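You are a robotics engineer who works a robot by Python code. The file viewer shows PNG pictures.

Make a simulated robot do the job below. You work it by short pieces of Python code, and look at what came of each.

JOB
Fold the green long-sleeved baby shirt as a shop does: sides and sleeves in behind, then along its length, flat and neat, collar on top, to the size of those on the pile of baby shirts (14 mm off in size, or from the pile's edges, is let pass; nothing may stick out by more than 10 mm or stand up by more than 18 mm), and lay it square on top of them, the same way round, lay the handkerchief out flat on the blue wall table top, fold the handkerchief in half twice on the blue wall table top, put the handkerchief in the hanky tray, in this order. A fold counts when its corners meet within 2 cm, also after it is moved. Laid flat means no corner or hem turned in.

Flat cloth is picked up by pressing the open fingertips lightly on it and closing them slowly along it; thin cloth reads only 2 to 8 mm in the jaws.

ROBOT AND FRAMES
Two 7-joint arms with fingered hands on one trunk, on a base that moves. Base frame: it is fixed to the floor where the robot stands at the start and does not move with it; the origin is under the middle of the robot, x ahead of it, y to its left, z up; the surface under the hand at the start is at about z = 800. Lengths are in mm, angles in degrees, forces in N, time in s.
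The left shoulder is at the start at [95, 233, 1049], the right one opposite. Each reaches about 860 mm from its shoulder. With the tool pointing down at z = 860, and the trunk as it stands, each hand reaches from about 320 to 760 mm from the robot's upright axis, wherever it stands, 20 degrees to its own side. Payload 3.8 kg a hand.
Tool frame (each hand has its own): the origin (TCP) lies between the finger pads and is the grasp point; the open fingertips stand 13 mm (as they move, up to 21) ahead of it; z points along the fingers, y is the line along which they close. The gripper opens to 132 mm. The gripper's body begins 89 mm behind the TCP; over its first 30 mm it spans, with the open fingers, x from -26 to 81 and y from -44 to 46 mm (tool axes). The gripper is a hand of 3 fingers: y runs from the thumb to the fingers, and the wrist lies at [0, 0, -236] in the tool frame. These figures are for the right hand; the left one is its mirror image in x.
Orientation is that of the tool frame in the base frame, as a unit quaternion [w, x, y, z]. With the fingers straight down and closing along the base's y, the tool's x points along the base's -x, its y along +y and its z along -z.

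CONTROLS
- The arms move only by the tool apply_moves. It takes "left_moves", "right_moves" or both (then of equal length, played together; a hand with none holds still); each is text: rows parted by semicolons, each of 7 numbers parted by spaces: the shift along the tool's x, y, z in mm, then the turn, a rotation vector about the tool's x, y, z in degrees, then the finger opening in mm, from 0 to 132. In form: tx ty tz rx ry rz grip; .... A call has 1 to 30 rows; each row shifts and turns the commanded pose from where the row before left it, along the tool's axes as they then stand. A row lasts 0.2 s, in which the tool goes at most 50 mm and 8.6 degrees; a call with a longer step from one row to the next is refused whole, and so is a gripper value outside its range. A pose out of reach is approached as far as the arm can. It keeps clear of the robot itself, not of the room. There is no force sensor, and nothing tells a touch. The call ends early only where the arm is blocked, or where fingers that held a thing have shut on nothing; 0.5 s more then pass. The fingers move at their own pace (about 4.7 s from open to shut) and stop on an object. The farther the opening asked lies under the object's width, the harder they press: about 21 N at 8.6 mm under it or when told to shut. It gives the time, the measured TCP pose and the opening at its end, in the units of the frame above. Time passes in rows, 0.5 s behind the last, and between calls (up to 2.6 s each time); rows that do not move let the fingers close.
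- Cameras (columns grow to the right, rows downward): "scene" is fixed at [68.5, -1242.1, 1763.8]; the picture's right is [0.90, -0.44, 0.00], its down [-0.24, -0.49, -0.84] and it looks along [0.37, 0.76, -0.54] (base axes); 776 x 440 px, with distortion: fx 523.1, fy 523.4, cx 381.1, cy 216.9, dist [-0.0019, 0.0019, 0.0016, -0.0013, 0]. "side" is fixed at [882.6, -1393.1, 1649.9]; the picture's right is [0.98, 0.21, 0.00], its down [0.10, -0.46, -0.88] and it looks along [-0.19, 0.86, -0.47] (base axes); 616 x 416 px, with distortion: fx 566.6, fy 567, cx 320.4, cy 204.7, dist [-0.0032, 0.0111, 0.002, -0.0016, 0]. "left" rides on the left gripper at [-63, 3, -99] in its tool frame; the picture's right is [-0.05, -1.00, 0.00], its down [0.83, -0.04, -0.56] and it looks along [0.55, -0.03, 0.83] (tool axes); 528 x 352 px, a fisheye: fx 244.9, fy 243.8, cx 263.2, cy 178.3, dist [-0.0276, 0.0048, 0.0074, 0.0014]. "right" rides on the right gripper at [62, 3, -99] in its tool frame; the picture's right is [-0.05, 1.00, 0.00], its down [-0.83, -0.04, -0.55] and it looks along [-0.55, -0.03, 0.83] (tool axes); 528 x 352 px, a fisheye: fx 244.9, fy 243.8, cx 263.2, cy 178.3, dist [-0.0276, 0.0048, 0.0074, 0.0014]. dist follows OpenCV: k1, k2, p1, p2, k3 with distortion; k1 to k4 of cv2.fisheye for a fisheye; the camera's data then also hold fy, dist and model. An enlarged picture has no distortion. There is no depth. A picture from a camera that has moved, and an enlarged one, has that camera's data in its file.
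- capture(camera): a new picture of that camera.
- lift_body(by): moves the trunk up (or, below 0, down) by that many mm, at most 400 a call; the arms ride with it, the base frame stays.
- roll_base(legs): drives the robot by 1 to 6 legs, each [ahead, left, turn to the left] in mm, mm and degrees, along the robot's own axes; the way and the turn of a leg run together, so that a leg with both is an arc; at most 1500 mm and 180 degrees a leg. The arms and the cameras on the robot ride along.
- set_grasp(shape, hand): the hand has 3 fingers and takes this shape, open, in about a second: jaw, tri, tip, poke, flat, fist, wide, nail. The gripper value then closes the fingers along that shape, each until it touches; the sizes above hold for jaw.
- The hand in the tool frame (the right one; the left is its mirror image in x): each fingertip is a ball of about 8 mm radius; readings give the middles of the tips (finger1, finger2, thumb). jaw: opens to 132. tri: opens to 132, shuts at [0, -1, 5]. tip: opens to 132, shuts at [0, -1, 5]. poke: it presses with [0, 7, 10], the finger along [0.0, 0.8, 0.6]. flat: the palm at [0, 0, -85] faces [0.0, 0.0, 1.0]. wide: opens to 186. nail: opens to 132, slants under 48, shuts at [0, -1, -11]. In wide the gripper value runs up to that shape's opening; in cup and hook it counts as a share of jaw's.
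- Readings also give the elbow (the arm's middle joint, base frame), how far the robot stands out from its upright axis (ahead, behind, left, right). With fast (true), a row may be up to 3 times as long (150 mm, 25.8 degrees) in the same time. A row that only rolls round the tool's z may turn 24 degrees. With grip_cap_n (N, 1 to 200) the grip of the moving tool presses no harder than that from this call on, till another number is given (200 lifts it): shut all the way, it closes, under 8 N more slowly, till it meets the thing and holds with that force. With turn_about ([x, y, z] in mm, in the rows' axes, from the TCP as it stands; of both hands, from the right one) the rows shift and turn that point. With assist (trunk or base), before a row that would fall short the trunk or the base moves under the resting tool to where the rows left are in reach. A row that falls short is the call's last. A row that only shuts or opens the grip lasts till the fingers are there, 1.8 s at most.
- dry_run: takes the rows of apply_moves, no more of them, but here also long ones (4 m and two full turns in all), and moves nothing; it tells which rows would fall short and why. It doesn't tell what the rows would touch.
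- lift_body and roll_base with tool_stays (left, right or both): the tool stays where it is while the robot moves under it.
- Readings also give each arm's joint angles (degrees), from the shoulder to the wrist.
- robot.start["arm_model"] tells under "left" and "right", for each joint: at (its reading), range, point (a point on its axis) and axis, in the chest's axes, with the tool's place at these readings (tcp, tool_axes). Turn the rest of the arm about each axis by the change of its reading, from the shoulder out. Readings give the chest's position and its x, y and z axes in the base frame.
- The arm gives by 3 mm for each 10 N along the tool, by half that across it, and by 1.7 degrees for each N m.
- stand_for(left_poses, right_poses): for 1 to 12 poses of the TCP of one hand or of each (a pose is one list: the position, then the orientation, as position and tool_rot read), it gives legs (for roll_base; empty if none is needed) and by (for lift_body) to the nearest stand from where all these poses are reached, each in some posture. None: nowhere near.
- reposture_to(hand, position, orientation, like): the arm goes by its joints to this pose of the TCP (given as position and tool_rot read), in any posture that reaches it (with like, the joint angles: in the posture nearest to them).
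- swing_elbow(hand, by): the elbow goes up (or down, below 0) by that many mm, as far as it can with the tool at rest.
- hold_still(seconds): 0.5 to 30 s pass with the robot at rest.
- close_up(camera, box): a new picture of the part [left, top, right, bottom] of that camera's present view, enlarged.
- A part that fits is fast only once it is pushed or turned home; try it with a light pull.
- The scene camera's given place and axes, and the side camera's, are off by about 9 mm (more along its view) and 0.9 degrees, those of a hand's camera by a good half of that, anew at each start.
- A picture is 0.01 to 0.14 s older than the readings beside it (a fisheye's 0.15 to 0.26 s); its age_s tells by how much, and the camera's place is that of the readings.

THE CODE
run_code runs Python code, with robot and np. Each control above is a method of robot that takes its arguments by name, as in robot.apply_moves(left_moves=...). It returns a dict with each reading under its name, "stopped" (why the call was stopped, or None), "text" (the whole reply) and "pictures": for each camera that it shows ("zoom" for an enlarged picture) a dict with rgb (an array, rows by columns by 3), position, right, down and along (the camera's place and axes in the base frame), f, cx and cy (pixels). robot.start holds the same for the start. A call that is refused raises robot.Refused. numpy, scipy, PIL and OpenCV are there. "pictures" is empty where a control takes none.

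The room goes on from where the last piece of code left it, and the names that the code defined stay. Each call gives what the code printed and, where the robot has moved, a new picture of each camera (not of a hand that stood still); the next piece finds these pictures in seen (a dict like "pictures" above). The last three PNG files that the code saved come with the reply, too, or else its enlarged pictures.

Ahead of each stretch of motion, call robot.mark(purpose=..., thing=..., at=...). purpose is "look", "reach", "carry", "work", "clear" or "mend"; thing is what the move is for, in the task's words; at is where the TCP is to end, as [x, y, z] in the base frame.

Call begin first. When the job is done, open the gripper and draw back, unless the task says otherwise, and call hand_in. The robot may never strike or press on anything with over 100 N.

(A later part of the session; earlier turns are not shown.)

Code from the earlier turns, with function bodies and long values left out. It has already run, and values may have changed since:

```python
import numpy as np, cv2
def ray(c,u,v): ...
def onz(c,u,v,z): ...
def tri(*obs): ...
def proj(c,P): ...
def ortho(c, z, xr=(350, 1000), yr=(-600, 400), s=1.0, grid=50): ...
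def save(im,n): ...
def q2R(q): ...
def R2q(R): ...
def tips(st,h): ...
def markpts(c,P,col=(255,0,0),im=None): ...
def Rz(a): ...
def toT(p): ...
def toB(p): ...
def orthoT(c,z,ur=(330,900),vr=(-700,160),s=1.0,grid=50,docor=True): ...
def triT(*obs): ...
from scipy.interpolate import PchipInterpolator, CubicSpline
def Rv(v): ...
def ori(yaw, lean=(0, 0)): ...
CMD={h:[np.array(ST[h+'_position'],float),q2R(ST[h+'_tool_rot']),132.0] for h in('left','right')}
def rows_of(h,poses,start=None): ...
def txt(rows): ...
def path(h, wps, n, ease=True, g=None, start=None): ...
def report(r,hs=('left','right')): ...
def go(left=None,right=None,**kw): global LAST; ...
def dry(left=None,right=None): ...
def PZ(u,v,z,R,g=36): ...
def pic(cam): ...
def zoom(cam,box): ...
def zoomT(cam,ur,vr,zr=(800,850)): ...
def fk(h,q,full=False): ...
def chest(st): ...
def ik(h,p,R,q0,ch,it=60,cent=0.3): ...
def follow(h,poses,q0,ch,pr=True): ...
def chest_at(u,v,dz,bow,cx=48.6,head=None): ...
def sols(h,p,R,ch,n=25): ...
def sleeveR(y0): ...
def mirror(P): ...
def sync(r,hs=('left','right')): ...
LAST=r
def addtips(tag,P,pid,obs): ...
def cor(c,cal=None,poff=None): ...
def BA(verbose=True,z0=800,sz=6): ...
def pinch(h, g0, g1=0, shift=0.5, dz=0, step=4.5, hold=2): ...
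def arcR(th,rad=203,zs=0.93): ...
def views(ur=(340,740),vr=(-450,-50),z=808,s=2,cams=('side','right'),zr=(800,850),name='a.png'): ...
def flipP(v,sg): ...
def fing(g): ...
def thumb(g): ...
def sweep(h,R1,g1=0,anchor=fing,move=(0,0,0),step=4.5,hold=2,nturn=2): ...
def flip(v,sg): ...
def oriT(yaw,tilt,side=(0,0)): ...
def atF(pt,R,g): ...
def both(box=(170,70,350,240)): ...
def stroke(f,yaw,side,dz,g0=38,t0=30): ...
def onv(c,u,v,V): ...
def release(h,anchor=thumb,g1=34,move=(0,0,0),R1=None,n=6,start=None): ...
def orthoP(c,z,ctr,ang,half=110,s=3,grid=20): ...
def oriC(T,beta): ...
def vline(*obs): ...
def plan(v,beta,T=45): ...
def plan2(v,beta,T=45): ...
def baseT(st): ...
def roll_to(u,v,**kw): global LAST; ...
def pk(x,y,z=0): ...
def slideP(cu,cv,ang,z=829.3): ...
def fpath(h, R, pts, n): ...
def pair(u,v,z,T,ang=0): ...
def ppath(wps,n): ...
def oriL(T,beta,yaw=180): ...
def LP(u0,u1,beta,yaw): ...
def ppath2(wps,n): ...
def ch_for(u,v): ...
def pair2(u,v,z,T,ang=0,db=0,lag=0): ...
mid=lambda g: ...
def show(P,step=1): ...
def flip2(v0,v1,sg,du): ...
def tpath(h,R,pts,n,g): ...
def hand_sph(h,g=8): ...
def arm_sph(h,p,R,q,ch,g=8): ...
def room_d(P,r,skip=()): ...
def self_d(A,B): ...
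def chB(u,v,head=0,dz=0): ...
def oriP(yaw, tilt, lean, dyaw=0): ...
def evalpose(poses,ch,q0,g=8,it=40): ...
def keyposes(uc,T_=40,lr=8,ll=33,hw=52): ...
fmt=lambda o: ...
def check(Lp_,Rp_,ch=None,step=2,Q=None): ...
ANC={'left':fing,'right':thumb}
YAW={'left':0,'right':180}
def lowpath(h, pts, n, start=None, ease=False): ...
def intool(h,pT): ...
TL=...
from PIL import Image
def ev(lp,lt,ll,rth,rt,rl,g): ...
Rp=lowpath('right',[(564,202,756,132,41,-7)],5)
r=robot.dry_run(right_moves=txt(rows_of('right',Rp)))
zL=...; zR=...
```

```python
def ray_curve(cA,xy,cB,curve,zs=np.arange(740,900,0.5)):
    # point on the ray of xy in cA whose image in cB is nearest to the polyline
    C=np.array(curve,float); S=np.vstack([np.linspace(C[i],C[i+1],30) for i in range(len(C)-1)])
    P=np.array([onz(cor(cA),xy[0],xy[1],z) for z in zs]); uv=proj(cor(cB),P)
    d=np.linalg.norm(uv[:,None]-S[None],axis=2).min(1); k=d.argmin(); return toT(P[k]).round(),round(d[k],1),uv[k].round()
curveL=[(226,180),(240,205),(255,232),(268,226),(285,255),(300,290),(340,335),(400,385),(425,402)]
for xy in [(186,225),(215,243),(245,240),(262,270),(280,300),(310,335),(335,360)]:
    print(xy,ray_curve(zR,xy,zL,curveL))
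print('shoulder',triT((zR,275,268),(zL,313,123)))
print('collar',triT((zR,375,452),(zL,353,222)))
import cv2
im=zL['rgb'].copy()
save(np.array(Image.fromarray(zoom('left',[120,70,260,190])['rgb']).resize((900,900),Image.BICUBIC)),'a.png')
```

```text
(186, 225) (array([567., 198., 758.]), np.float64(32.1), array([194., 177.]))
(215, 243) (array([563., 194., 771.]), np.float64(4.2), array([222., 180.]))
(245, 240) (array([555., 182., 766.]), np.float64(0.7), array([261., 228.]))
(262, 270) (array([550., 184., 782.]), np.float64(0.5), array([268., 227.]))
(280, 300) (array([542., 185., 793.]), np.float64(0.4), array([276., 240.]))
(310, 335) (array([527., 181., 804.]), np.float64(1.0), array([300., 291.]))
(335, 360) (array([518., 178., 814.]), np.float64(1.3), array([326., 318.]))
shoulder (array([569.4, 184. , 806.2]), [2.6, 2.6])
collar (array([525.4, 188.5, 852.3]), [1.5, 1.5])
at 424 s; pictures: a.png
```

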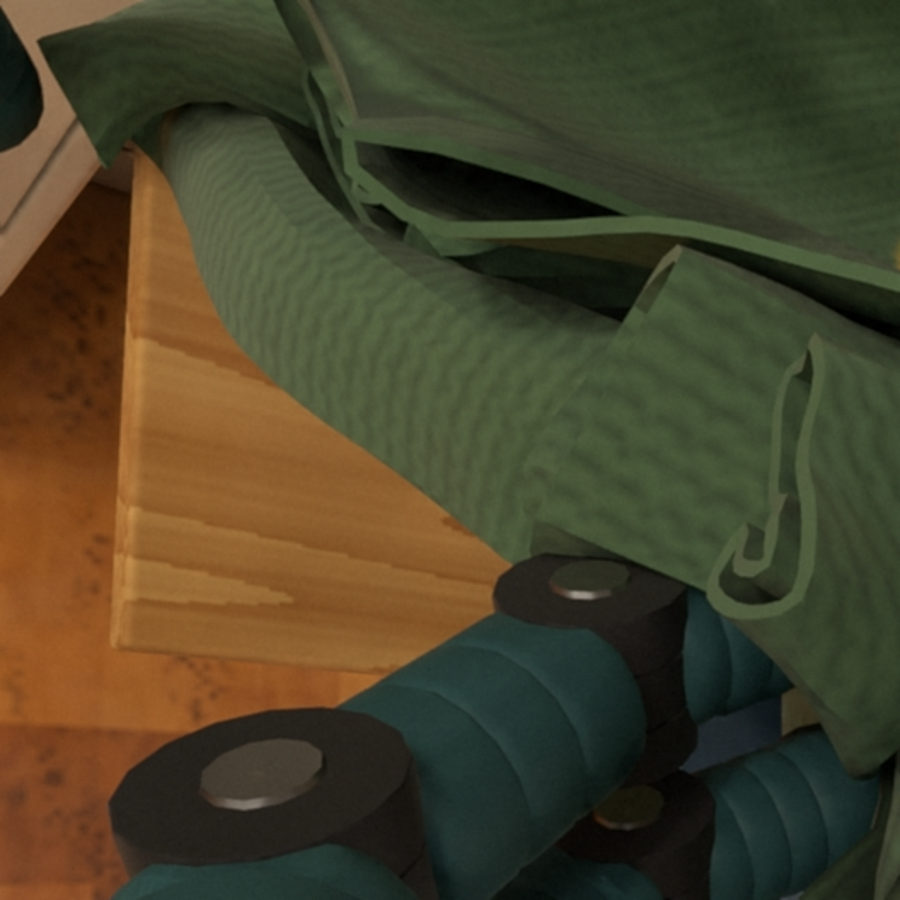

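```python
cS=zoomT('side',(440,640),(0,200),(800,900)); cC=zoomT('scene',(440,640),(0,200),(800,900)); zR=zoom('right',[220,20,440,260])
save(cS['rgb'],'a.png'); save(cC['rgb'],'b.png'); save(zR['rgb'],'c.png')
Rp=lowpath('right',[(574,216,766,132,30,-2),(574,222,757,132,25.5,1)],6)
Rp2=lowpath('right',[(574,187,757,132,25.5,1)],8,start=(Rp[-1],(25.5,1)))
Lp=path('left',[((481,102,870),oriP(0,48,34))],8,g=0,ease=False)
for p,R,g in Rp+[Rp2[-1]]: print(toT(p+R@fing(max(g,8))).round(),toT(p+R@thumb(max(g,8))).round())
Q0={'left':[116.6, 47.3, -84.3, 133.4, -149.2, 66.4, 54.4],'right':LAST['right_joint angles']}
check([tuple(CMD['left'])]*6+Lp,Rp+Rp2,step=3,Q=Q0)
```

```text
[568.  88. 852.] [568. 206. 762.]
[571.  87. 849.] [571. 210. 765.]
[573.  86. 845.] [573. 213. 766.]
[574.  86. 839.] [574. 216. 766.]
[574.  87. 831.] [574. 219. 763.]
[574.  87. 821.] [574. 222. 757.]
[574.  52. 821.] [574. 187. 757.]
2 {'left': (0.0, 11, 'table', 58), 'right': (0.0, 19, 'casing', 14), 'self': 41} [114, 47, -82, 133, -149, 67, 52] [134, 25, -111, 67, -73, 96, -27]
5 {'left': (0.0, 11, 'table', 58), 'right': (0.0, 26, 'table', 10), 'self': 34} [113, 47, -80, 133, -149, 68, 51] [133, 30, -108, 76, -78, 89, -23]
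8 {'left': (0.0, 12, 'table', 43), 'right': (0.0, 25, 'table', 10), 'self': 33} [111, 45, -79, 132, -149, 68, 50] [132, 33, -107, 78, -80, 90, -23]
11 {'left': (0.0, 14, 'table', 29), 'right': (0.0, 25, 'table', 10), 'self': 32} [110, 42, -78, 130, -150, 68, 50] [132, 35, -106, 80, -81, 90, -23]
13 {'left': (0.0, 13, 'table', 19), 'right': (0.0, 25, 'table', 10), 'self': 31} [109, 41, -77, 129, -151, 68, 50] [131, 36, -106, 81, -82, 90, -23]
at 427 s; pictures: a.png, b.png, c.png
```

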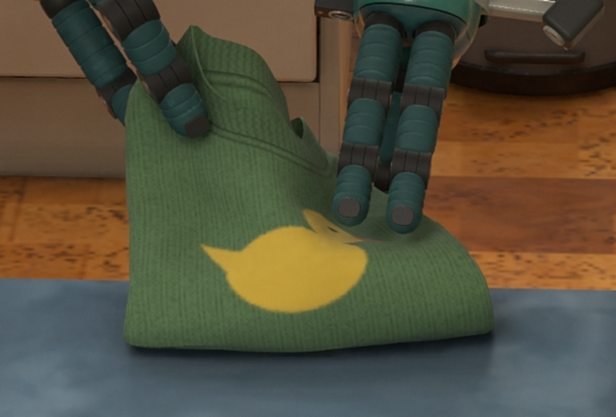

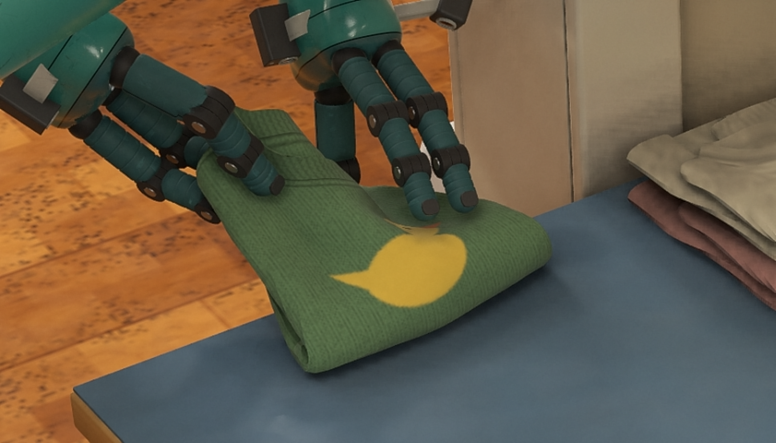

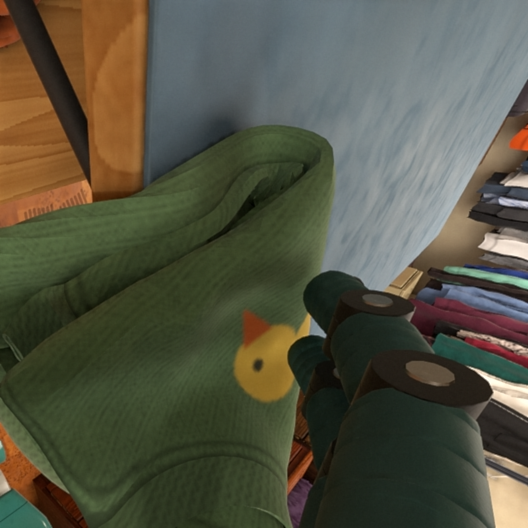

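```python
print('far fold',triT((cS,493,318),(cC,551,250),(zR,315,135)))
print('near fold',triT((cS,126,338),(cC,308,366)))
print('eye',triT((cS,336,228),(zR,258,365),(cC,409,228)))
print('beak',triT((cS,392,240),(zR,247,310),(cC,443,226)))
print('table edge',toT(onz(cor(zR),146,150,802)))
```

```text
far fold (array([613.7,  58.6, 819.7]), [2.5, 2.2, 1.3])
near fold (array([459.6,  54.1, 808.1]), [1.0, 1.0])
eye (array([546.7,  97.2, 839.8]), [0.5, 0.8, 0.7])
beak (array([569.8, 101.1, 831.8]), [1.8, 1.3, 1.8])
table edge [617.3 122.  802. ]
at 427 s; pictures: none, as the robot has not moved
```

```python
robot.mark(purpose='mend',thing='green baby shirt',at=[float(x) for x in toB([574,120,795])])
Rp=lowpath('right',[(574,216,766,132,30,-2),(574,222,757,132,25.5,1)],6)
t=np.cumsum([.5,1,1,1,1,1,1,1,.5]); t/=t[-1]
Rp2=[(Rp[-1][0]+toB([0,-38*k,0]),Rp[-1][1],132.) for k in t]
L0=tuple(CMD['left']); Lp=[(L0[0]+toB([0,-38*k,0]),L0[1],0.) for k in t]
LL=[L0]*6+Lp; RR=Rp+Rp2
r=robot.dry_run(left_moves=txt(rows_of('left',LL)),right_moves=txt(rows_of('right',RR))); print(r['text'][:100])
if 'every row' in r['text']:
    go(left=LL,right=RR); TL['right']=(25.5,1)
    cS=zoomT('side',(440,640),(0,200),(800,900)); zR=zoom('right',[70,40,420,330]); zL=zoom('left',[80,0,330,220]); 
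    save(cS['rgb'],'a.png'); save(zR['rgb'],'b.png'); save(zL['rgb'],'c.png')
```

```text
every row is in reach
left fingertips at the last pose, as now bent (base frame): [[465.0, 197.0, 86
t 430.4
left T [480.3  99.1 871.3] err [-0.7  0.1 -0.7] rot err 0.2 w 6.0 tips [[-12.6, 9.2, 5.2], [12.1, 7.5, 4.1], [0.1, -9.3, 3.2]] tipz [866.9 858.7 876. ] q [118.3, 40.2, -84.0, 127.8, -148.2, 68.0, 55.1]
right T [575.  119.5 795.5] err [1.1 1.4 2.4] rot err 0.6 w 131.5 tips [[12.9, 74.1, 6.4], [-12.2, 74.1, 4.6], [0.1, -74.9, 4.3]] tipz [822.5 823.6 758.8] q [135.3, 35.2, -111.6, 81.0, -77.4, 86.4, -23.3]
at 430 s; pictures: scene, right, left, side, a.png, b.png, c.png
```

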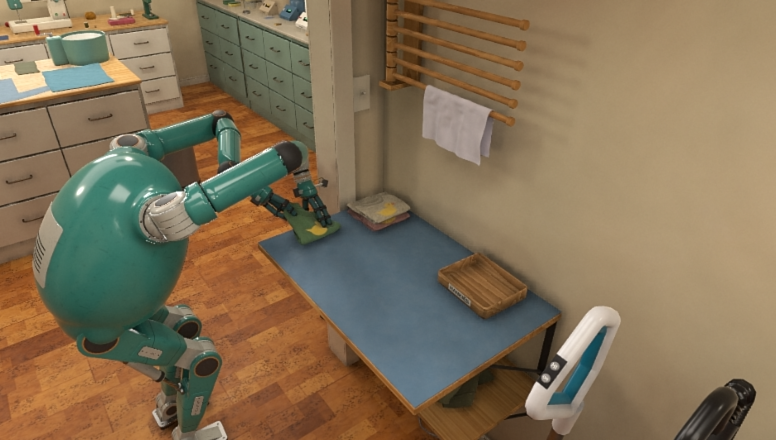

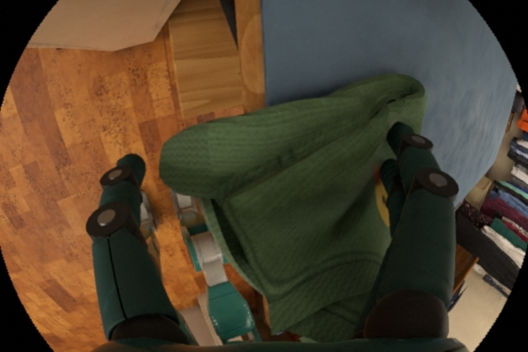

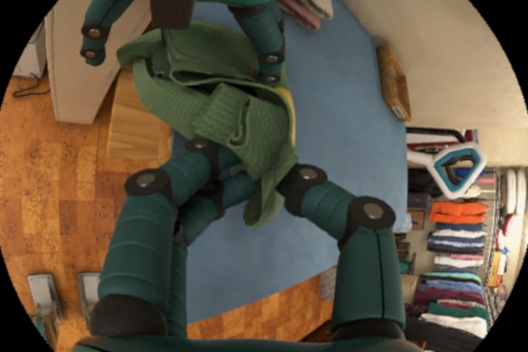

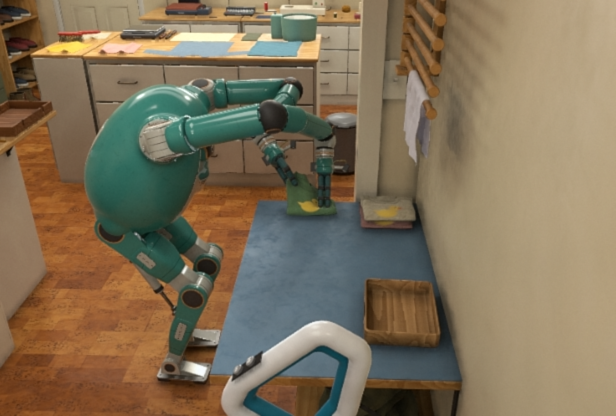

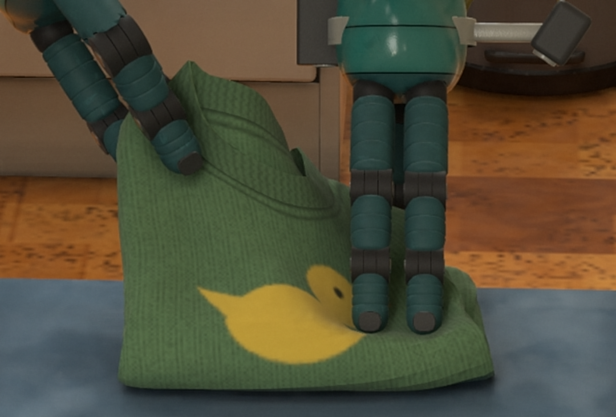

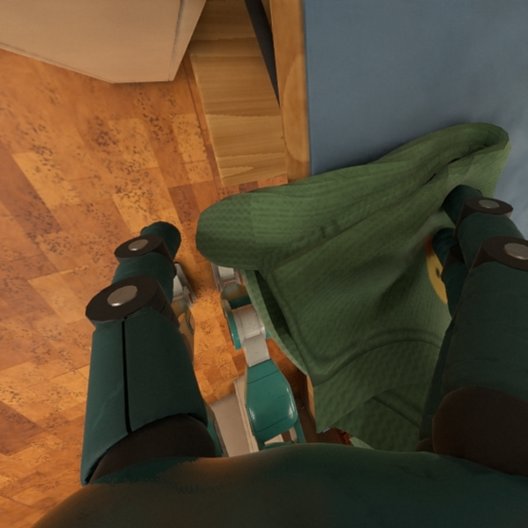

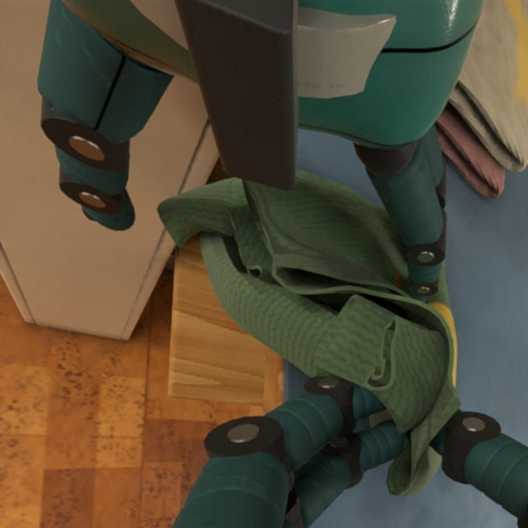

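```python
zL=zoom('left',[100,10,220,130]); zR=zoom('right',[140,100,320,330])
save(zR['rgb'],'a.png'); save(zL['rgb'],'b.png')
```

```text
at 433 s; pictures: a.png, b.png
```

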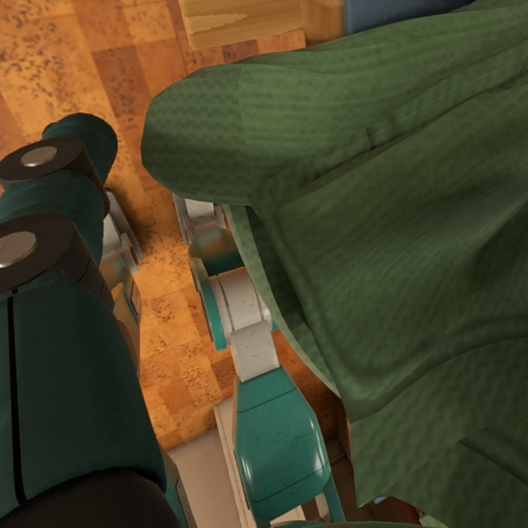

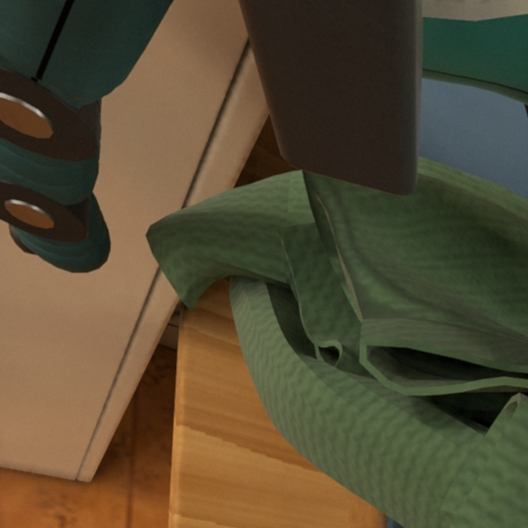

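```python
curveL=[(230,280),(232,310),(245,360),(275,425),(330,480),(380,515)]
for xy in [(222,207),(240,255),(265,300),(290,350),(330,390)]:
    print(xy,ray_curve(zR,xy,zL,curveL))
flap=[(300,172),(220,197),(160,218),(147,235),(165,270),(192,308)]
for xy in [(150,100),(142,140),(150,175),(175,195)]:
    print('flap',xy,ray_curve(zR,xy,zL,flap))
print('shoulder',triT((zR,272,213),(zL,305,172)))
print('collar',triT((zR,357,508),(zL,362,358)))
print('collar base',triT((zR,350,425),(zL,360,320)))
print('cuff',triT((zR,250,195),(zL,282,235)))
```

```text
(222, 207) (array([561., 155., 788.]), np.float64(13.1), array([217., 279.]))
(240, 255) (array([553., 155., 800.]), np.float64(0.1), array([231., 293.]))
(265, 300) (array([537., 152., 804.]), np.float64(0.9), array([248., 364.]))
(290, 350) (array([524., 149., 812.]), np.float64(0.8), array([270., 416.]))
(330, 390) (array([513., 142., 822.]), np.float64(1.3), array([320., 469.]))
flap (150, 100) (array([582., 165., 754.]), np.float64(2.2), array([145., 235.]))
flap (142, 140) (array([575., 170., 766.]), np.float64(23.3), array([125., 229.]))
flap (150, 175) (array([570., 170., 776.]), np.float64(20.0), array([128., 230.]))
flap (175, 195) (array([565., 166., 782.]), np.float64(0.7), array([156., 251.]))
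shoulder (array([576.1, 147. , 816.6]), [0.7, 0.7])
collar (array([523.7, 148.2, 854.2]), [1.0, 1.0])
collar base (array([535.4, 144.5, 843.8]), [0.6, 0.6])
cuff (array([570.6, 147.3, 800.5]), [1.6, 1.6])
at 433 s; pictures: none, as the robot has not moved
```

```python
ch=chest(LAST); Q0={'left':LAST['left_joint angles'],'right':LAST['right_joint angles']}
for lp,lt,ll in [((481,99,872),45,35),((481,99,865),55,32)]:
  for rt,rl,g in [(48,-5,92),(48,-10,92),(42,-8,100),(54,-8,85)]:
    print(lp,lt,ll,rt,rl,fmt(ev(lp,lt,ll,(543,176,763),rt,rl,g)),fmt(ev(lp,lt,ll,(543,133,763),rt,rl,g)))
```

```text
(481, 99, 872) 45 35 48 -5 {'left': (0.0, 16, 'table', 19), 'right': (0.0, 11, 'table', 33), 'self': 16} {'left': (0.0, 16, 'table', 19), 'right': (0.0, 13, 'table', 9), 'self': 9}
(481, 99, 872) 45 35 48 -10 {'left': (0.0, 16, 'table', 19), 'right': (0.0, 8, 'casing', 32), 'self': 14} {'left': (0.0, 16, 'table', 19), 'right': (0.0, 11, 'table', 9), 'self': 13}
(481, 99, 872) 45 35 42 -8 {'left': (0.0, 16, 'table', 18), 'right': (0.0, 13, 'table', 30), 'self': 22} {'left': (0.0, 16, 'table', 18), 'right': (0.0, 15, 'table', 9), 'self': 22}
(481, 99, 872) 45 35 54 -8 {'left': (0.0, 16, 'table', 20), 'right': (0.0, 5, 'table', 34), 'self': 9} {'left': (0.0, 16, 'table', 20), 'right': (0.0, 8, 'table', 9), 'self': 3}
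(481, 99, 865) 55 32 48 -5 {'left': (0.0, 8, 'table', 5), 'right': (0.0, 11, 'table', 33), 'self': 29} {'left': (0.0, 8, 'table', 5), 'right': (0.0, 13, 'table', 9), 'self': 19}
(481, 99, 865) 55 32 48 -10 {'left': (0.0, 8, 'table', 5), 'right': (0.0, 8, 'casing', 32), 'self': 30} {'left': (0.0, 8, 'table', 5), 'right': (0.0, 11, 'table', 9), 'self': 28}
(481, 99, 865) 55 32 42 -8 {'left': (0.0, 8, 'table', 3), 'right': (0.0, 13, 'table', 30), 'self': 28} {'left': (0.0, 8, 'table', 3), 'right': (0.0, 15, 'table', 9), 'self': 23}
(481, 99, 865) 55 32 54 -8 {'left': (0.0, 8, 'table', 7), 'right': (0.0, 5, 'table', 34), 'self': 21} {'left': (0.0, 8, 'table', 7), 'right': (0.0, 8, 'table', 9), 'self': 15}
at 433 s; pictures: none, as the robot has not moved
```

```python
def evalpose2(poses,ch,q0,gs,it=40):
    A={};out={};Q={}
    for h in('left','right'):
        p,R=poses[h]; q,e,m,el=ik(h,toB(p),R,q0[h],ch,it=it); Q[h]=q; A[h]=arm_sph(h,toB(p),R,q,ch,max(8,gs[h]))
        rd=room_d(*A[h]); k=min(rd,key=rd.get); out[h]=(round(e,1),round(m),k,round(rd[k]))
    out['self']=round(self_d(A['left'],A['right']))
    (Pl,rl),(Pr,rr)=A['left'],A['right']; D=np.linalg.norm(Pl[:,None]-Pr[None],axis=2)-rl[:,None]-rr[None]; i,j=np.unravel_index(D.argmin(),D.shape)
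    return out,Q,(Pl[i],rl[i],Pr[j],rr[j])
def check(Lp_,Rp_,ch=None,step=2,Q=None):
    ch=chest(LAST) if ch is None else ch
    Q={'left':LAST['left_joint angles'],'right':LAST['right_joint angles']} if Q is None else Q
    n=max(len(Lp_),len(Rp_)); L=list(Lp_)+[Lp_[-1]]*(n-len(Lp_)); R=list(Rp_)+[Rp_[-1]]*(n-len(Rp_))
    for k in sorted(set(list(range(step-1,n,step))+[n-1])):
        o,Q,_=evalpose2({'left':(toT(L[k][0]),L[k][1]),'right':(toT(R[k][0]),R[k][1])},ch,Q,{'left':L[k][2],'right':R[k][2]},it=25)
        print(k,fmt(o),np.round(Q['left']).astype(int).tolist(),np.round(Q['right']).astype(int).tolist())
    return Q
def ev(lp,lt,ll,rth,rt,rl,g):
    RR=oriP(180,rt,rl); pr=toT(toB(rth)-RR@thumb(g))
    o,Q,pr_=evalpose2({'left':(np.array(lp,float),oriP(0,lt,ll)),'right':(pr,RR)},ch,Q0,{'left':8,'right':g},it=60)
    return o,pr_
for lp,lt,ll in [((481,99,872),45,35),((481,99,865),55,32)]:
  for rt,rl,g in [(48,-5,92),(48,-10,92),(42,-8,100)]:
    for v in (176,133):
        o,pr_=ev(lp,lt,ll,(543,v,763),rt,rl,g); print(lp,lt,ll,rt,rl,v,fmt(o),np.round(pr_[0]),pr_[1],np.round(pr_[2]),pr_[3])
```

```text
(481, 99, 872) 45 35 48 -5 176 {'left': (0.0, 16, 'table', 43), 'right': (0.0, 11, 'table', 33), 'self': 16} [473. 186. 955.] 23.0 [ 490.  209. 1034.] 45.0
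(481, 99, 872) 45 35 48 -5 133 {'left': (0.0, 16, 'table', 43), 'right': (0.0, 13, 'table', 9), 'self': 9} [473. 186. 955.] 23.0 [ 512.  194. 1021.] 45.0
(481, 99, 872) 45 35 48 -10 176 {'left': (0.0, 16, 'table', 43), 'right': (0.0, 8, 'casing', 32), 'self': 14} [473. 186. 955.] 23.0 [ 500.  211. 1027.] 45.0
(481, 99, 872) 45 35 48 -10 133 {'left': (0.0, 16, 'table', 43), 'right': (0.0, 11, 'table', 9), 'self': 13} [473. 186. 955.] 23.0 [ 525.  196. 1016.] 45.0
(481, 99, 872) 45 35 42 -8 176 {'left': (0.0, 16, 'table', 43), 'right': (0.0, 13, 'table', 30), 'self': 22} [473. 186. 955.] 23.0 [ 519.  210. 1028.] 45.0
(481, 99, 872) 45 35 42 -8 133 {'left': (0.0, 16, 'table', 43), 'right': (0.0, 15, 'table', 9), 'self': 22} [473. 186. 955.] 23.0 [ 539.  195. 1014.] 45.0
(481, 99, 865) 55 32 48 -5 176 {'left': (0.0, 8, 'table', 34), 'right': (0.0, 11, 'table', 33), 'self': 22} [494. 108. 856.] 8.0 [533. 112. 863.] 10.0
(481, 99, 865) 55 32 48 -5 133 {'left': (0.0, 8, 'table', 34), 'right': (0.0, 13, 'table', 9), 'self': 19} [479. 199. 931.] 23.0 [558. 225. 920.] 42.0
(481, 99, 865) 55 32 48 -10 176 {'left': (0.0, 8, 'table', 34), 'right': (0.0, 8, 'casing', 32), 'self': 23} [494. 108. 856.] 8.0 [531. 104. 845.] 8.0
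(481, 99, 865) 55 32 48 -10 133 {'left': (0.0, 8, 'table', 34), 'right': (0.0, 11, 'table', 9), 'self': 28} [479. 199. 931.] 23.0 [545. 221. 998.] 45.0
(481, 99, 865) 55 32 42 -8 176 {'left': (0.0, 8, 'table', 34), 'right': (0.0, 13, 'table', 30), 'self': 24} [494. 108. 856.] 8.0 [534.  97. 862.] 10.0
(481, 99, 865) 55 32 42 -8 133 {'left': (0.0, 8, 'table', 34), 'right': (0.0, 15, 'table', 9), 'self': 23} [479. 199. 931.] 23.0 [567. 205. 931.] 42.0
at 433 s; pictures: none, as the robot has not moved
```

```python
def oriQ(h,tilt,lean,roll): return oriP(YAW[h],tilt,lean)@Rz(np.radians(roll))
TLR={'left':(45,35,0),'right':(25.5,1,0)}
def lowpath2(h,pts,n,start=None):
    # pts: (u,v,z,g,tilt,lean,roll) of the lower tip(s)
    p0,R0,g0=CMD[h] if start is None else start[0]; f0=toT(p0+R0@ANC[h](max(g0,8))); a0=TLR[h] if start is None else start[1]
    P=np.array([np.r_[f0,g0,a0]]+[list(p) for p in pts],float); D=np.diff(P,axis=0)
    d=np.max([np.linalg.norm(D[:,:3],axis=1)/2,np.abs(D[:,3]),np.linalg.norm(D[:,4:],axis=1)*1.2],axis=0)+1e-6; s=np.r_[0,np.cumsum(d)]/d.sum(); f=PchipInterpolator(s,P); out=[]
    for t in np.arange(1,n+1)/n:
        x=f(t); R=oriQ(h,*x[4:]); out.append((toB(x[:3])-R@ANC[h](max(x[3],8)),R,float(max(0,x[3]))))
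    return out
def showtips(h,P,step=2):
    for p,R,g in P[::step]+[P[-1]]:
        g=max(g,8); print(toT(p+R@(fing(g)+[12,0,0])).round(),toT(p+R@(fing(g)-[12,0,0])).round(),toT(p+R@thumb(g)).round(),round(g))
Rp=lowpath2('right',[(573,186,762,130,33,0,-2),(545,184,762,104,44,-6,-17),(541,160,761,98,46,-7,-18),(541,133,763,94,46,-7,-18),(543,133,790,80,46,-7,-18)],20)
Lp=path('left',[((481,99,872),oriP(0,53,33))],8,g=0)
showtips('right',Rp); check(Lp,Rp,step=3)
r=robot.dry_run(left_moves=txt(rows_of('left',Lp+[Lp[-1]]*12)),right_moves=txt(rows_of('right',Rp))); print(r['text'][:100])
```

```text
[587.  54. 831.] [563.  54. 831.] [574. 185. 760.] 132
[591.  65. 843.] [567.  64. 844.] [572. 186. 762.] 129
[595.  77. 845.] [571.  75. 847.] [565. 186. 762.] 122
[595.  89. 841.] [572.  86. 846.] [554. 185. 762.] 113
[592.  98. 837.] [569.  95. 843.] [546. 184. 762.] 105
[589.  94. 834.] [566.  91. 841.] [542. 175. 762.] 101
[587.  79. 832.] [565.  76. 840.] [541. 157. 761.] 98
[587.  62. 832.] [564.  59. 839.] [541. 139. 762.] 96
[586.  59. 833.] [563.  55. 840.] [541. 133. 765.] 92
[585.  64. 843.] [562.  61. 850.] [542. 133. 780.] 85
[584.  67. 850.] [561.  64. 857.] [543. 133. 790.] 80
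2 {'left': (0.0, 13, 'table', 42), 'right': (0.0, 20, 'casing', 17), 'self': 37} [115, 41, -82, 128, -151, 67, 55] [135, 28, -112, 73, -77, 95, -28]
5 {'left': (0.0, 10, 'table', 41), 'right': (0.0, 15, 'casing', 16), 'self': 33} [109, 42, -78, 129, -154, 65, 53] [134, 22, -114, 65, -75, 100, -37]
8 {'left': (0.0, 9, 'table', 41), 'right': (0.0, 11, 'casing', 21), 'self': 28} [106, 42, -75, 129, -155, 65, 51] [134, 17, -117, 59, -72, 104, -45]
11 {'left': (0.0, 9, 'table', 41), 'right': (0.0, 11, 'casing', 23), 'self': 22} [103, 42, -73, 129, -155, 65, 49] [134, 17, -119, 60, -71, 104, -46]
14 {'left': (0.0, 9, 'table', 41), 'right': (0.0, 13, 'table', 14), 'self': 22} [102, 41, -71, 129, -155, 66, 47] [134, 22, -120, 66, -72, 102, -45]
17 {'left': (0.0, 9, 'table', 41), 'right': (0.0, 12, 'table', 7), 'self': 28} [100, 41, -70, 129, -155, 67, 45] [135, 23, -120, 67, -72, 103, -45]
19 {'left': (0.0, 10, 'table', 41), 'right': (0.0, 12, 'table', 7), 'self': 38} [99, 40, -69, 129, -154, 67, 44] [137, 23, -120, 67, -70, 103, -45]
every row is in reach
left fingertips at the last pose, as now bent (base frame): [[465.0, 196.0, 86
at 436 s; pictures: scene, side
```

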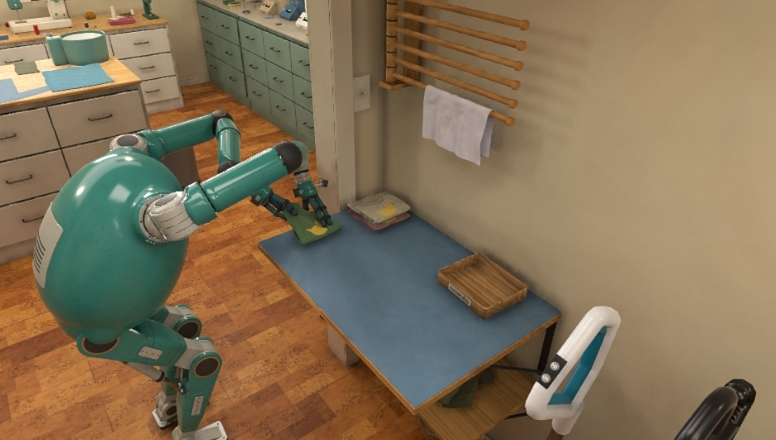

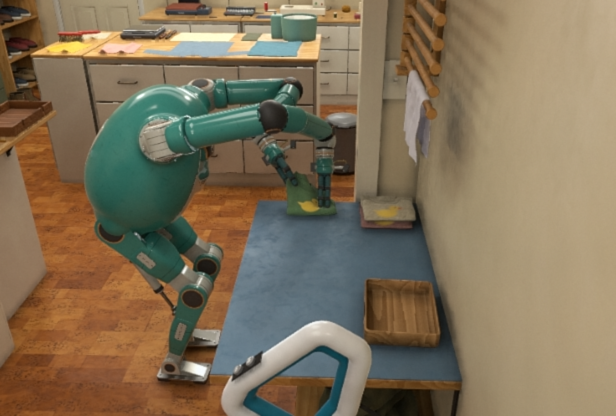

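```python
robot.mark(purpose='reach',thing='green baby shirt',at=[float(x) for x in toB([560,102,805])])
Rp=lowpath2('right',[(573,186,762,130,33,0,-2),(545,184,762,112,44,-6,-17),(541,162,761,108,46,-7,-18),(541,148,761,106,46,-7,-18)],13)
Lp=path('left',[((481,99,872),oriP(0,53,33))],8,g=0)
r=robot.dry_run(left_moves=txt(rows_of('left',Lp+[Lp[-1]]*5)),right_moves=txt(rows_of('right',Rp))); print(r['text'][:100])
if 'every row' in r['text']:
    go(left=Lp,right=Rp); TLR['right']=(46,-7,-18); TLR['left']=(53,33,0)
    zR=zoom('right',[60,60,400,330]); zL=zoom('left',[80,10,260,180]); 
    save(zR['rgb'],'a.png'); save(zL['rgb'],'b.png')
    print(proj(cor(zL),tips(LAST,'right')).round(), proj(cor(zR),tips(LAST,'right')).round())
```

```text
every row is in reach
left fingertips at the last pose, as now bent (base frame): [[465.0, 196.0, 86
t 438.8
left T [480.4  99.2 871.5] err [-0.6  0.2 -0.5] rot err 0.5 w 6.0 tips [[-12.6, 9.2, 5.2], [12.1, 7.5, 4.1], [-0.5, -9.7, 2.5]] tipz [865.7 859.5 878.1] q [113.0, 43.7, -82.9, 129.3, -155.6, 61.1, 58.3]
right T [561.4 108.7 804.7] err [0.9 0.3 0. ] rot err 0.2 w 106.1 tips [[12.6, 61.5, 5.5], [-12.7, 61.2, 4.6], [-0.5, -62.4, 4.1]] tipz [837.7 845.7 760.9] q [132.2, 21.7, -115.2, 64.3, -75.4, 105.5, -44.5]
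[[526. 215.]
 [544. 273.]
 [189. 306.]] [[470. 179.]
 [459. 224.]
 [220. 215.]]
at 439 s; pictures: scene, right, left, side, a.png, b.png
```

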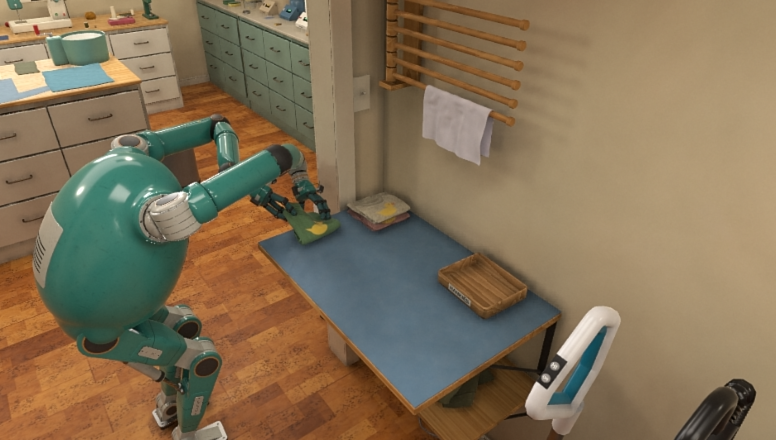

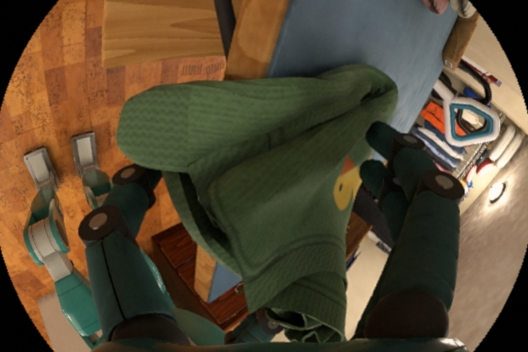

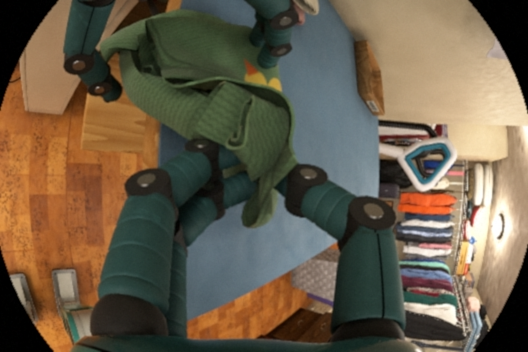

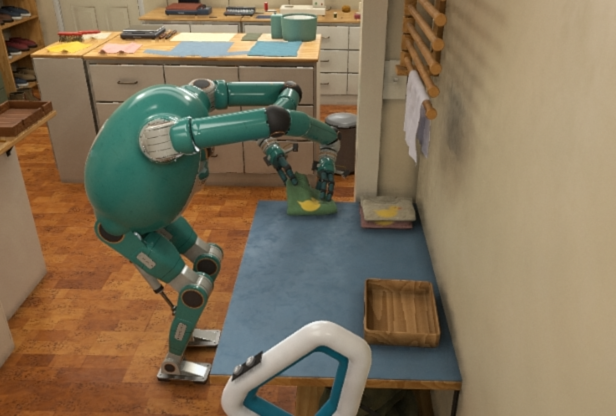

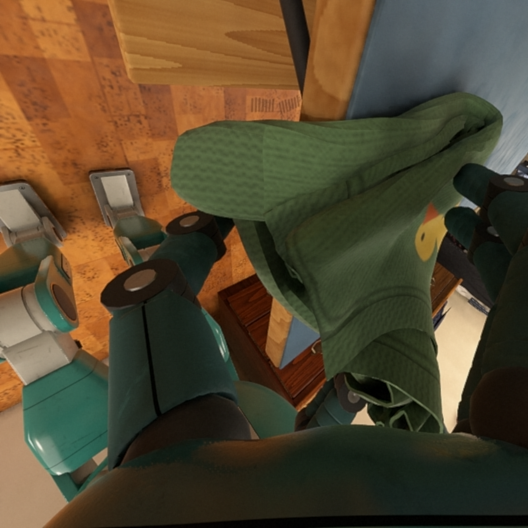

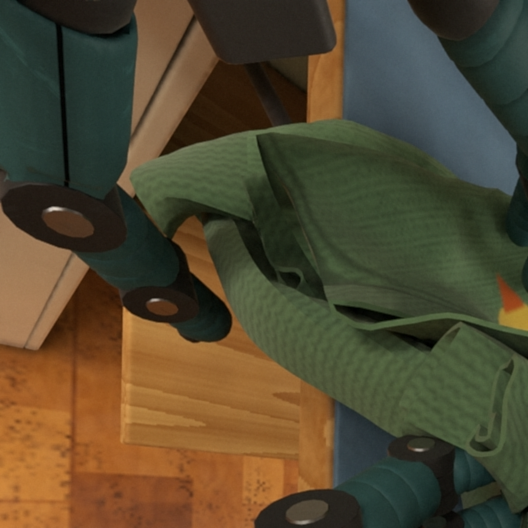

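```python
Rp=lowpath2('right',[(542,135,764,102,45,-7,-18),(544,135,785,88,45,-7,-17),(550,134,815,72,45,-6,-14)],11)
Lp=path('left',[((481,114,873),oriP(0,53,33))],5,g=0)
showtips('right',Rp); check(Lp,Rp,step=2)
r=robot.dry_run(left_moves=txt(rows_of('left',Lp+[Lp[-1]]*6)),right_moves=txt(rows_of('right',Rp))); print(r['text'][:100])
```

```text
[590.  56. 837.] [567.  53. 844.] [542. 139. 762.] 104
[589.  55. 838.] [567.  51. 846.] [542. 135. 767.] 99
[587.  59. 845.] [564.  56. 852.] [543. 135. 778.] 92
[585.  64. 853.] [562.  61. 859.] [545. 135. 790.] 85
[584.  68. 861.] [561.  65. 868.] [547. 135. 802.] 79
[583.  72. 871.] [560.  69. 877.] [550. 134. 815.] 72
[583.  72. 871.] [560.  69. 877.] [550. 134. 815.] 72
1 {'left': (0.0, 9, 'table', 42), 'right': (0.0, 12, 'table', 10), 'self': 28} [108, 44, -78, 130, -155, 63, 54] [134, 24, -118, 67, -73, 103, -45]
3 {'left': (0.0, 9, 'table', 43), 'right': (0.0, 12, 'table', 9), 'self': 31} [105, 45, -75, 131, -155, 64, 50] [135, 24, -119, 67, -72, 103, -45]
5 {'left': (0.0, 10, 'table', 44), 'right': (0.0, 12, 'table', 9), 'self': 37} [102, 44, -72, 131, -154, 65, 47] [136, 24, -119, 68, -71, 103, -44]
7 {'left': (0.0, 10, 'table', 44), 'right': (0.0, 12, 'table', 9), 'self': 39} [99, 43, -70, 131, -154, 66, 45] [138, 24, -119, 68, -70, 103, -44]
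9 {'left': (0.0, 10, 'table', 44), 'right': (0.0, 11, 'table', 9), 'self': 37} [98, 43, -68, 131, -154, 67, 43] [139, 24, -119, 68, -70, 104, -43]
10 {'left': (0.0, 10, 'table', 44), 'right': (0.0, 11, 'table', 13), 'self': 36} [96, 42, -66, 131, -154, 68, 42] [140, 24, -119, 68, -70, 104, -42]
every row is in reach
left fingertips at the last pose, as now bent (base frame): [[462.0, 210.0, 86
at 439 s; pictures: scene, side
```

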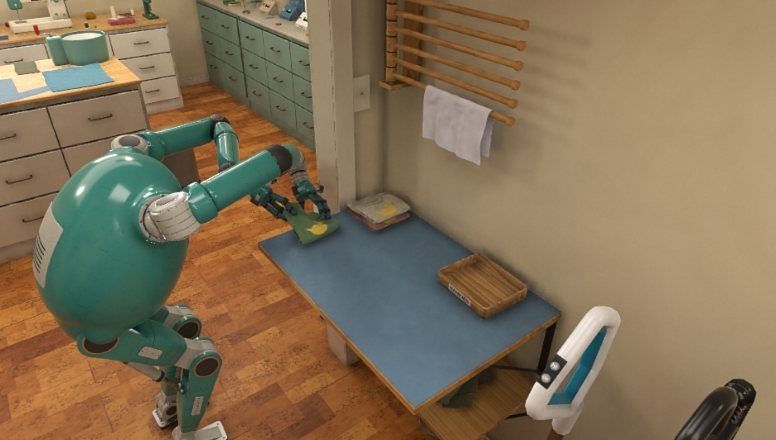

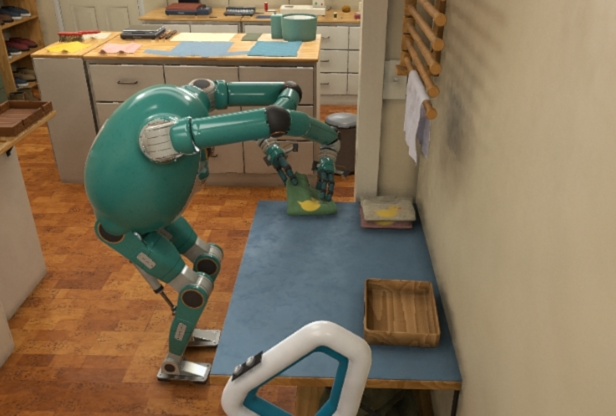

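```python
Ra=lowpath2('right',[(542,135,761,104,45,-7,-18)],4)
Rb=lowpath2('right',[(544,135,785,88,45,-7,-17),(551,135,818,70,45,-6,-14)],9,start=(Ra[-1],(45,-7,-18)))
Lp=path('left',[((481,116,874),oriP(0,53,33))],4,g=0,ease=False)
go(left=Lp,right=Ra+Rb); TLR['right']=(45,-6,-14)
zR=zoom('right',[100,60,400,330]); zL=zoom('left',[110,0,290,170]); cS=zoomT('side',(440,640),(0,200),(800,900))
save(zR['rgb'],'a.png'); save(zL['rgb'],'b.png'); save(cS['rgb'],'c.png')
print(proj(cor(zL),tips(LAST,'right')).round(), proj(cor(zR),tips(LAST,'right')).round())
```

```text
t 441.9
left T [480.2 115.9 872.7] err [-0.8 -0.1 -1.3] rot err 0.5 w 6.0 tips [[-12.6, 9.2, 5.2], [12.1, 7.5, 4.1], [-0.5, -9.7, 2.5]] tipz [866.9 860.7 879.3] q [112.2, 46.9, -82.6, 131.7, -155.5, 60.4, 57.8]
right T [562.7 107.6 850.3] err [ 0.7  0.7 -0.1] rot err 0.4 w 69.8 tips [[12.3, 42.1, 4.3], [-12.2, 43.7, 4.8], [-0.1, -43.6, 3.8]] tipz [872.3 879.1 818.5] q [137.4, 24.5, -114.9, 67.1, -73.1, 107.1, -42.2]
[[544. 211.]
 [566. 283.]
 [276. 277.]] [[405. 169.]
 [400. 222.]
 [189. 208.]]
at 442 s; pictures: scene, right, left, side, a.png, b.png, c.png
```

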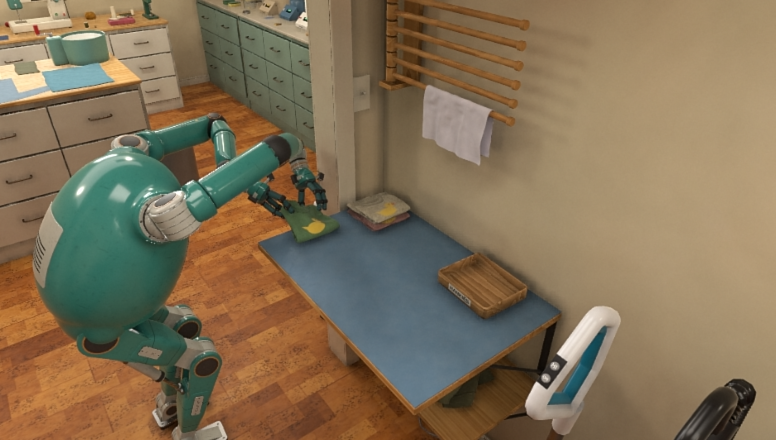

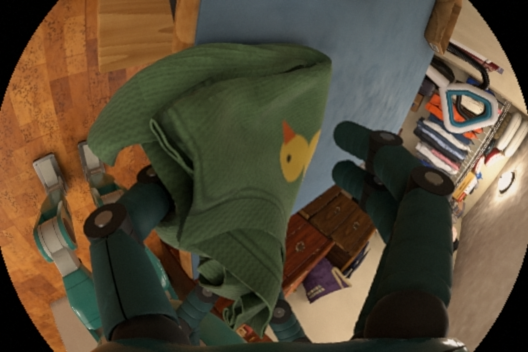

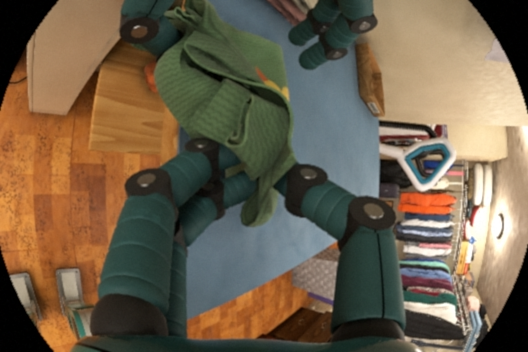

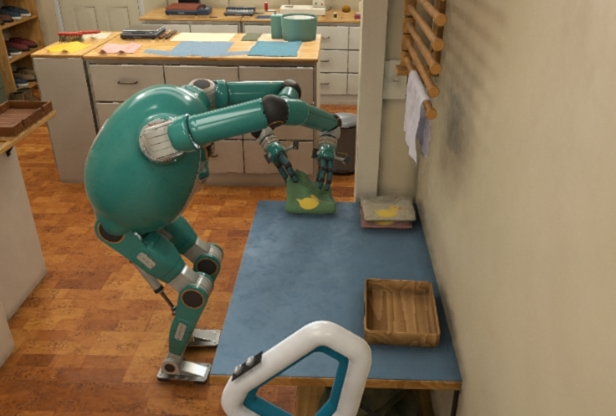

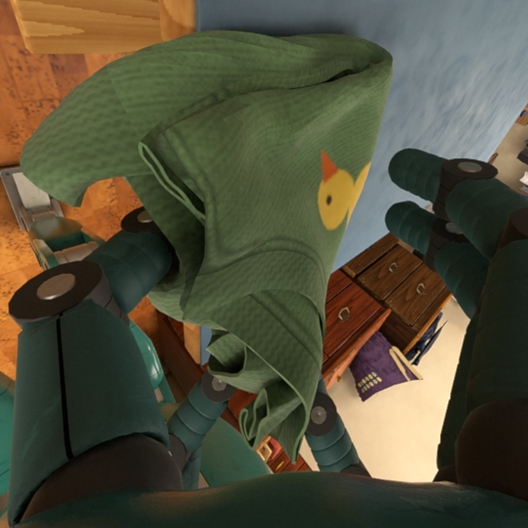

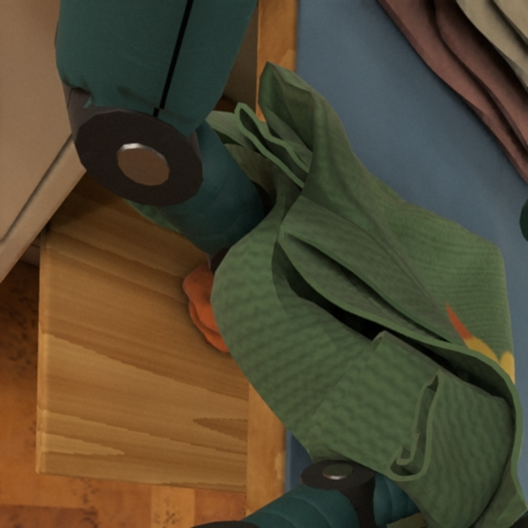

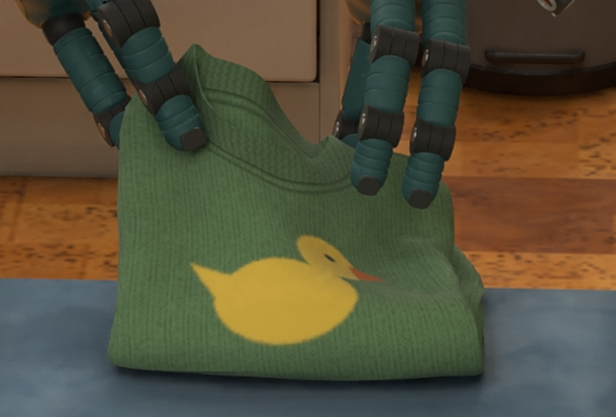

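```python
Rp=lowpath2('right',[(568,131,842,60,46,0,-7),(586,125,861,52,47,8,0)],9)
showtips('right',Rp,4); check([tuple(CMD['left'])],Rp,step=3)
r=robot.dry_run(right_moves=txt(rows_of('right',Rp))); print(r['text'][:100])
if 'every row' in r['text']:
    go(right=Rp); TLR['right']=(47,8,0)
    zR=zoom('right',[100,60,400,330]); zL=zoom('left',[130,0,310,150]); cS=zoomT('side',(440,640),(0,200),(800,900))
    save(zR['rgb'],'a.png'); save(zL['rgb'],'b.png'); save(cS['rgb'],'c.png')
    print(proj(cor(zL),tips(LAST,'right')).round(), proj(cor(zR),tips(LAST,'right')).round(), proj(cor(cS),tips(LAST,'right')).round())
```

```text
[584.  75. 878.] [561.  73. 883.] [554. 134. 823.] 68
[590.  78. 897.] [566.  76. 899.] [569. 131. 843.] 59
[598.  78. 912.] [574.  76. 910.] [586. 125. 861.] 52
[598.  78. 912.] [574.  76. 910.] [586. 125. 861.] 52
2 {'left': (0.0, 9, 'table', 45), 'right': (0.0, 11, 'casing', 20), 'self': 36} [107, 46, -78, 132, -155, 63, 53] [141, 25, -118, 70, -72, 104, -38]
5 {'left': (0.0, 10, 'table', 45), 'right': (0.0, 12, 'casing', 21), 'self': 36} [104, 45, -74, 132, -154, 64, 50] [144, 26, -119, 73, -75, 103, -33]
8 {'left': (0.0, 10, 'table', 45), 'right': (0.0, 14, 'casing', 23), 'self': 35} [101, 44, -71, 132, -154, 65, 47] [145, 27, -118, 78, -80, 101, -26]
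every row is in reach
right fingertips at the last pose, as now bent (base frame): [[575.0, 182.0, 9
t 445.1
right T [586.3 104.8 889.4] err [ 0.9  0.7 -0. ] rot err 0.2 w 51.8 tips [[12.4, 34.5, 5.3], [-12.0, 34.0, 5.5], [0.1, -34.7, 4.1]] tipz [912.3 909.5 861.2] q [144.4, 27.6, -116.6, 77.9, -80.9, 101.9, -26.5]
[[633.  88.]
 [620. 195.]
 [354. 101.]] [[385. 169.]
 [378. 222.]
 [212. 206.]] [[460.  96.]
 [402. 104.]
 [430. 157.]]
at 445 s; pictures: scene, right, side, a.png, b.png, c.png
```

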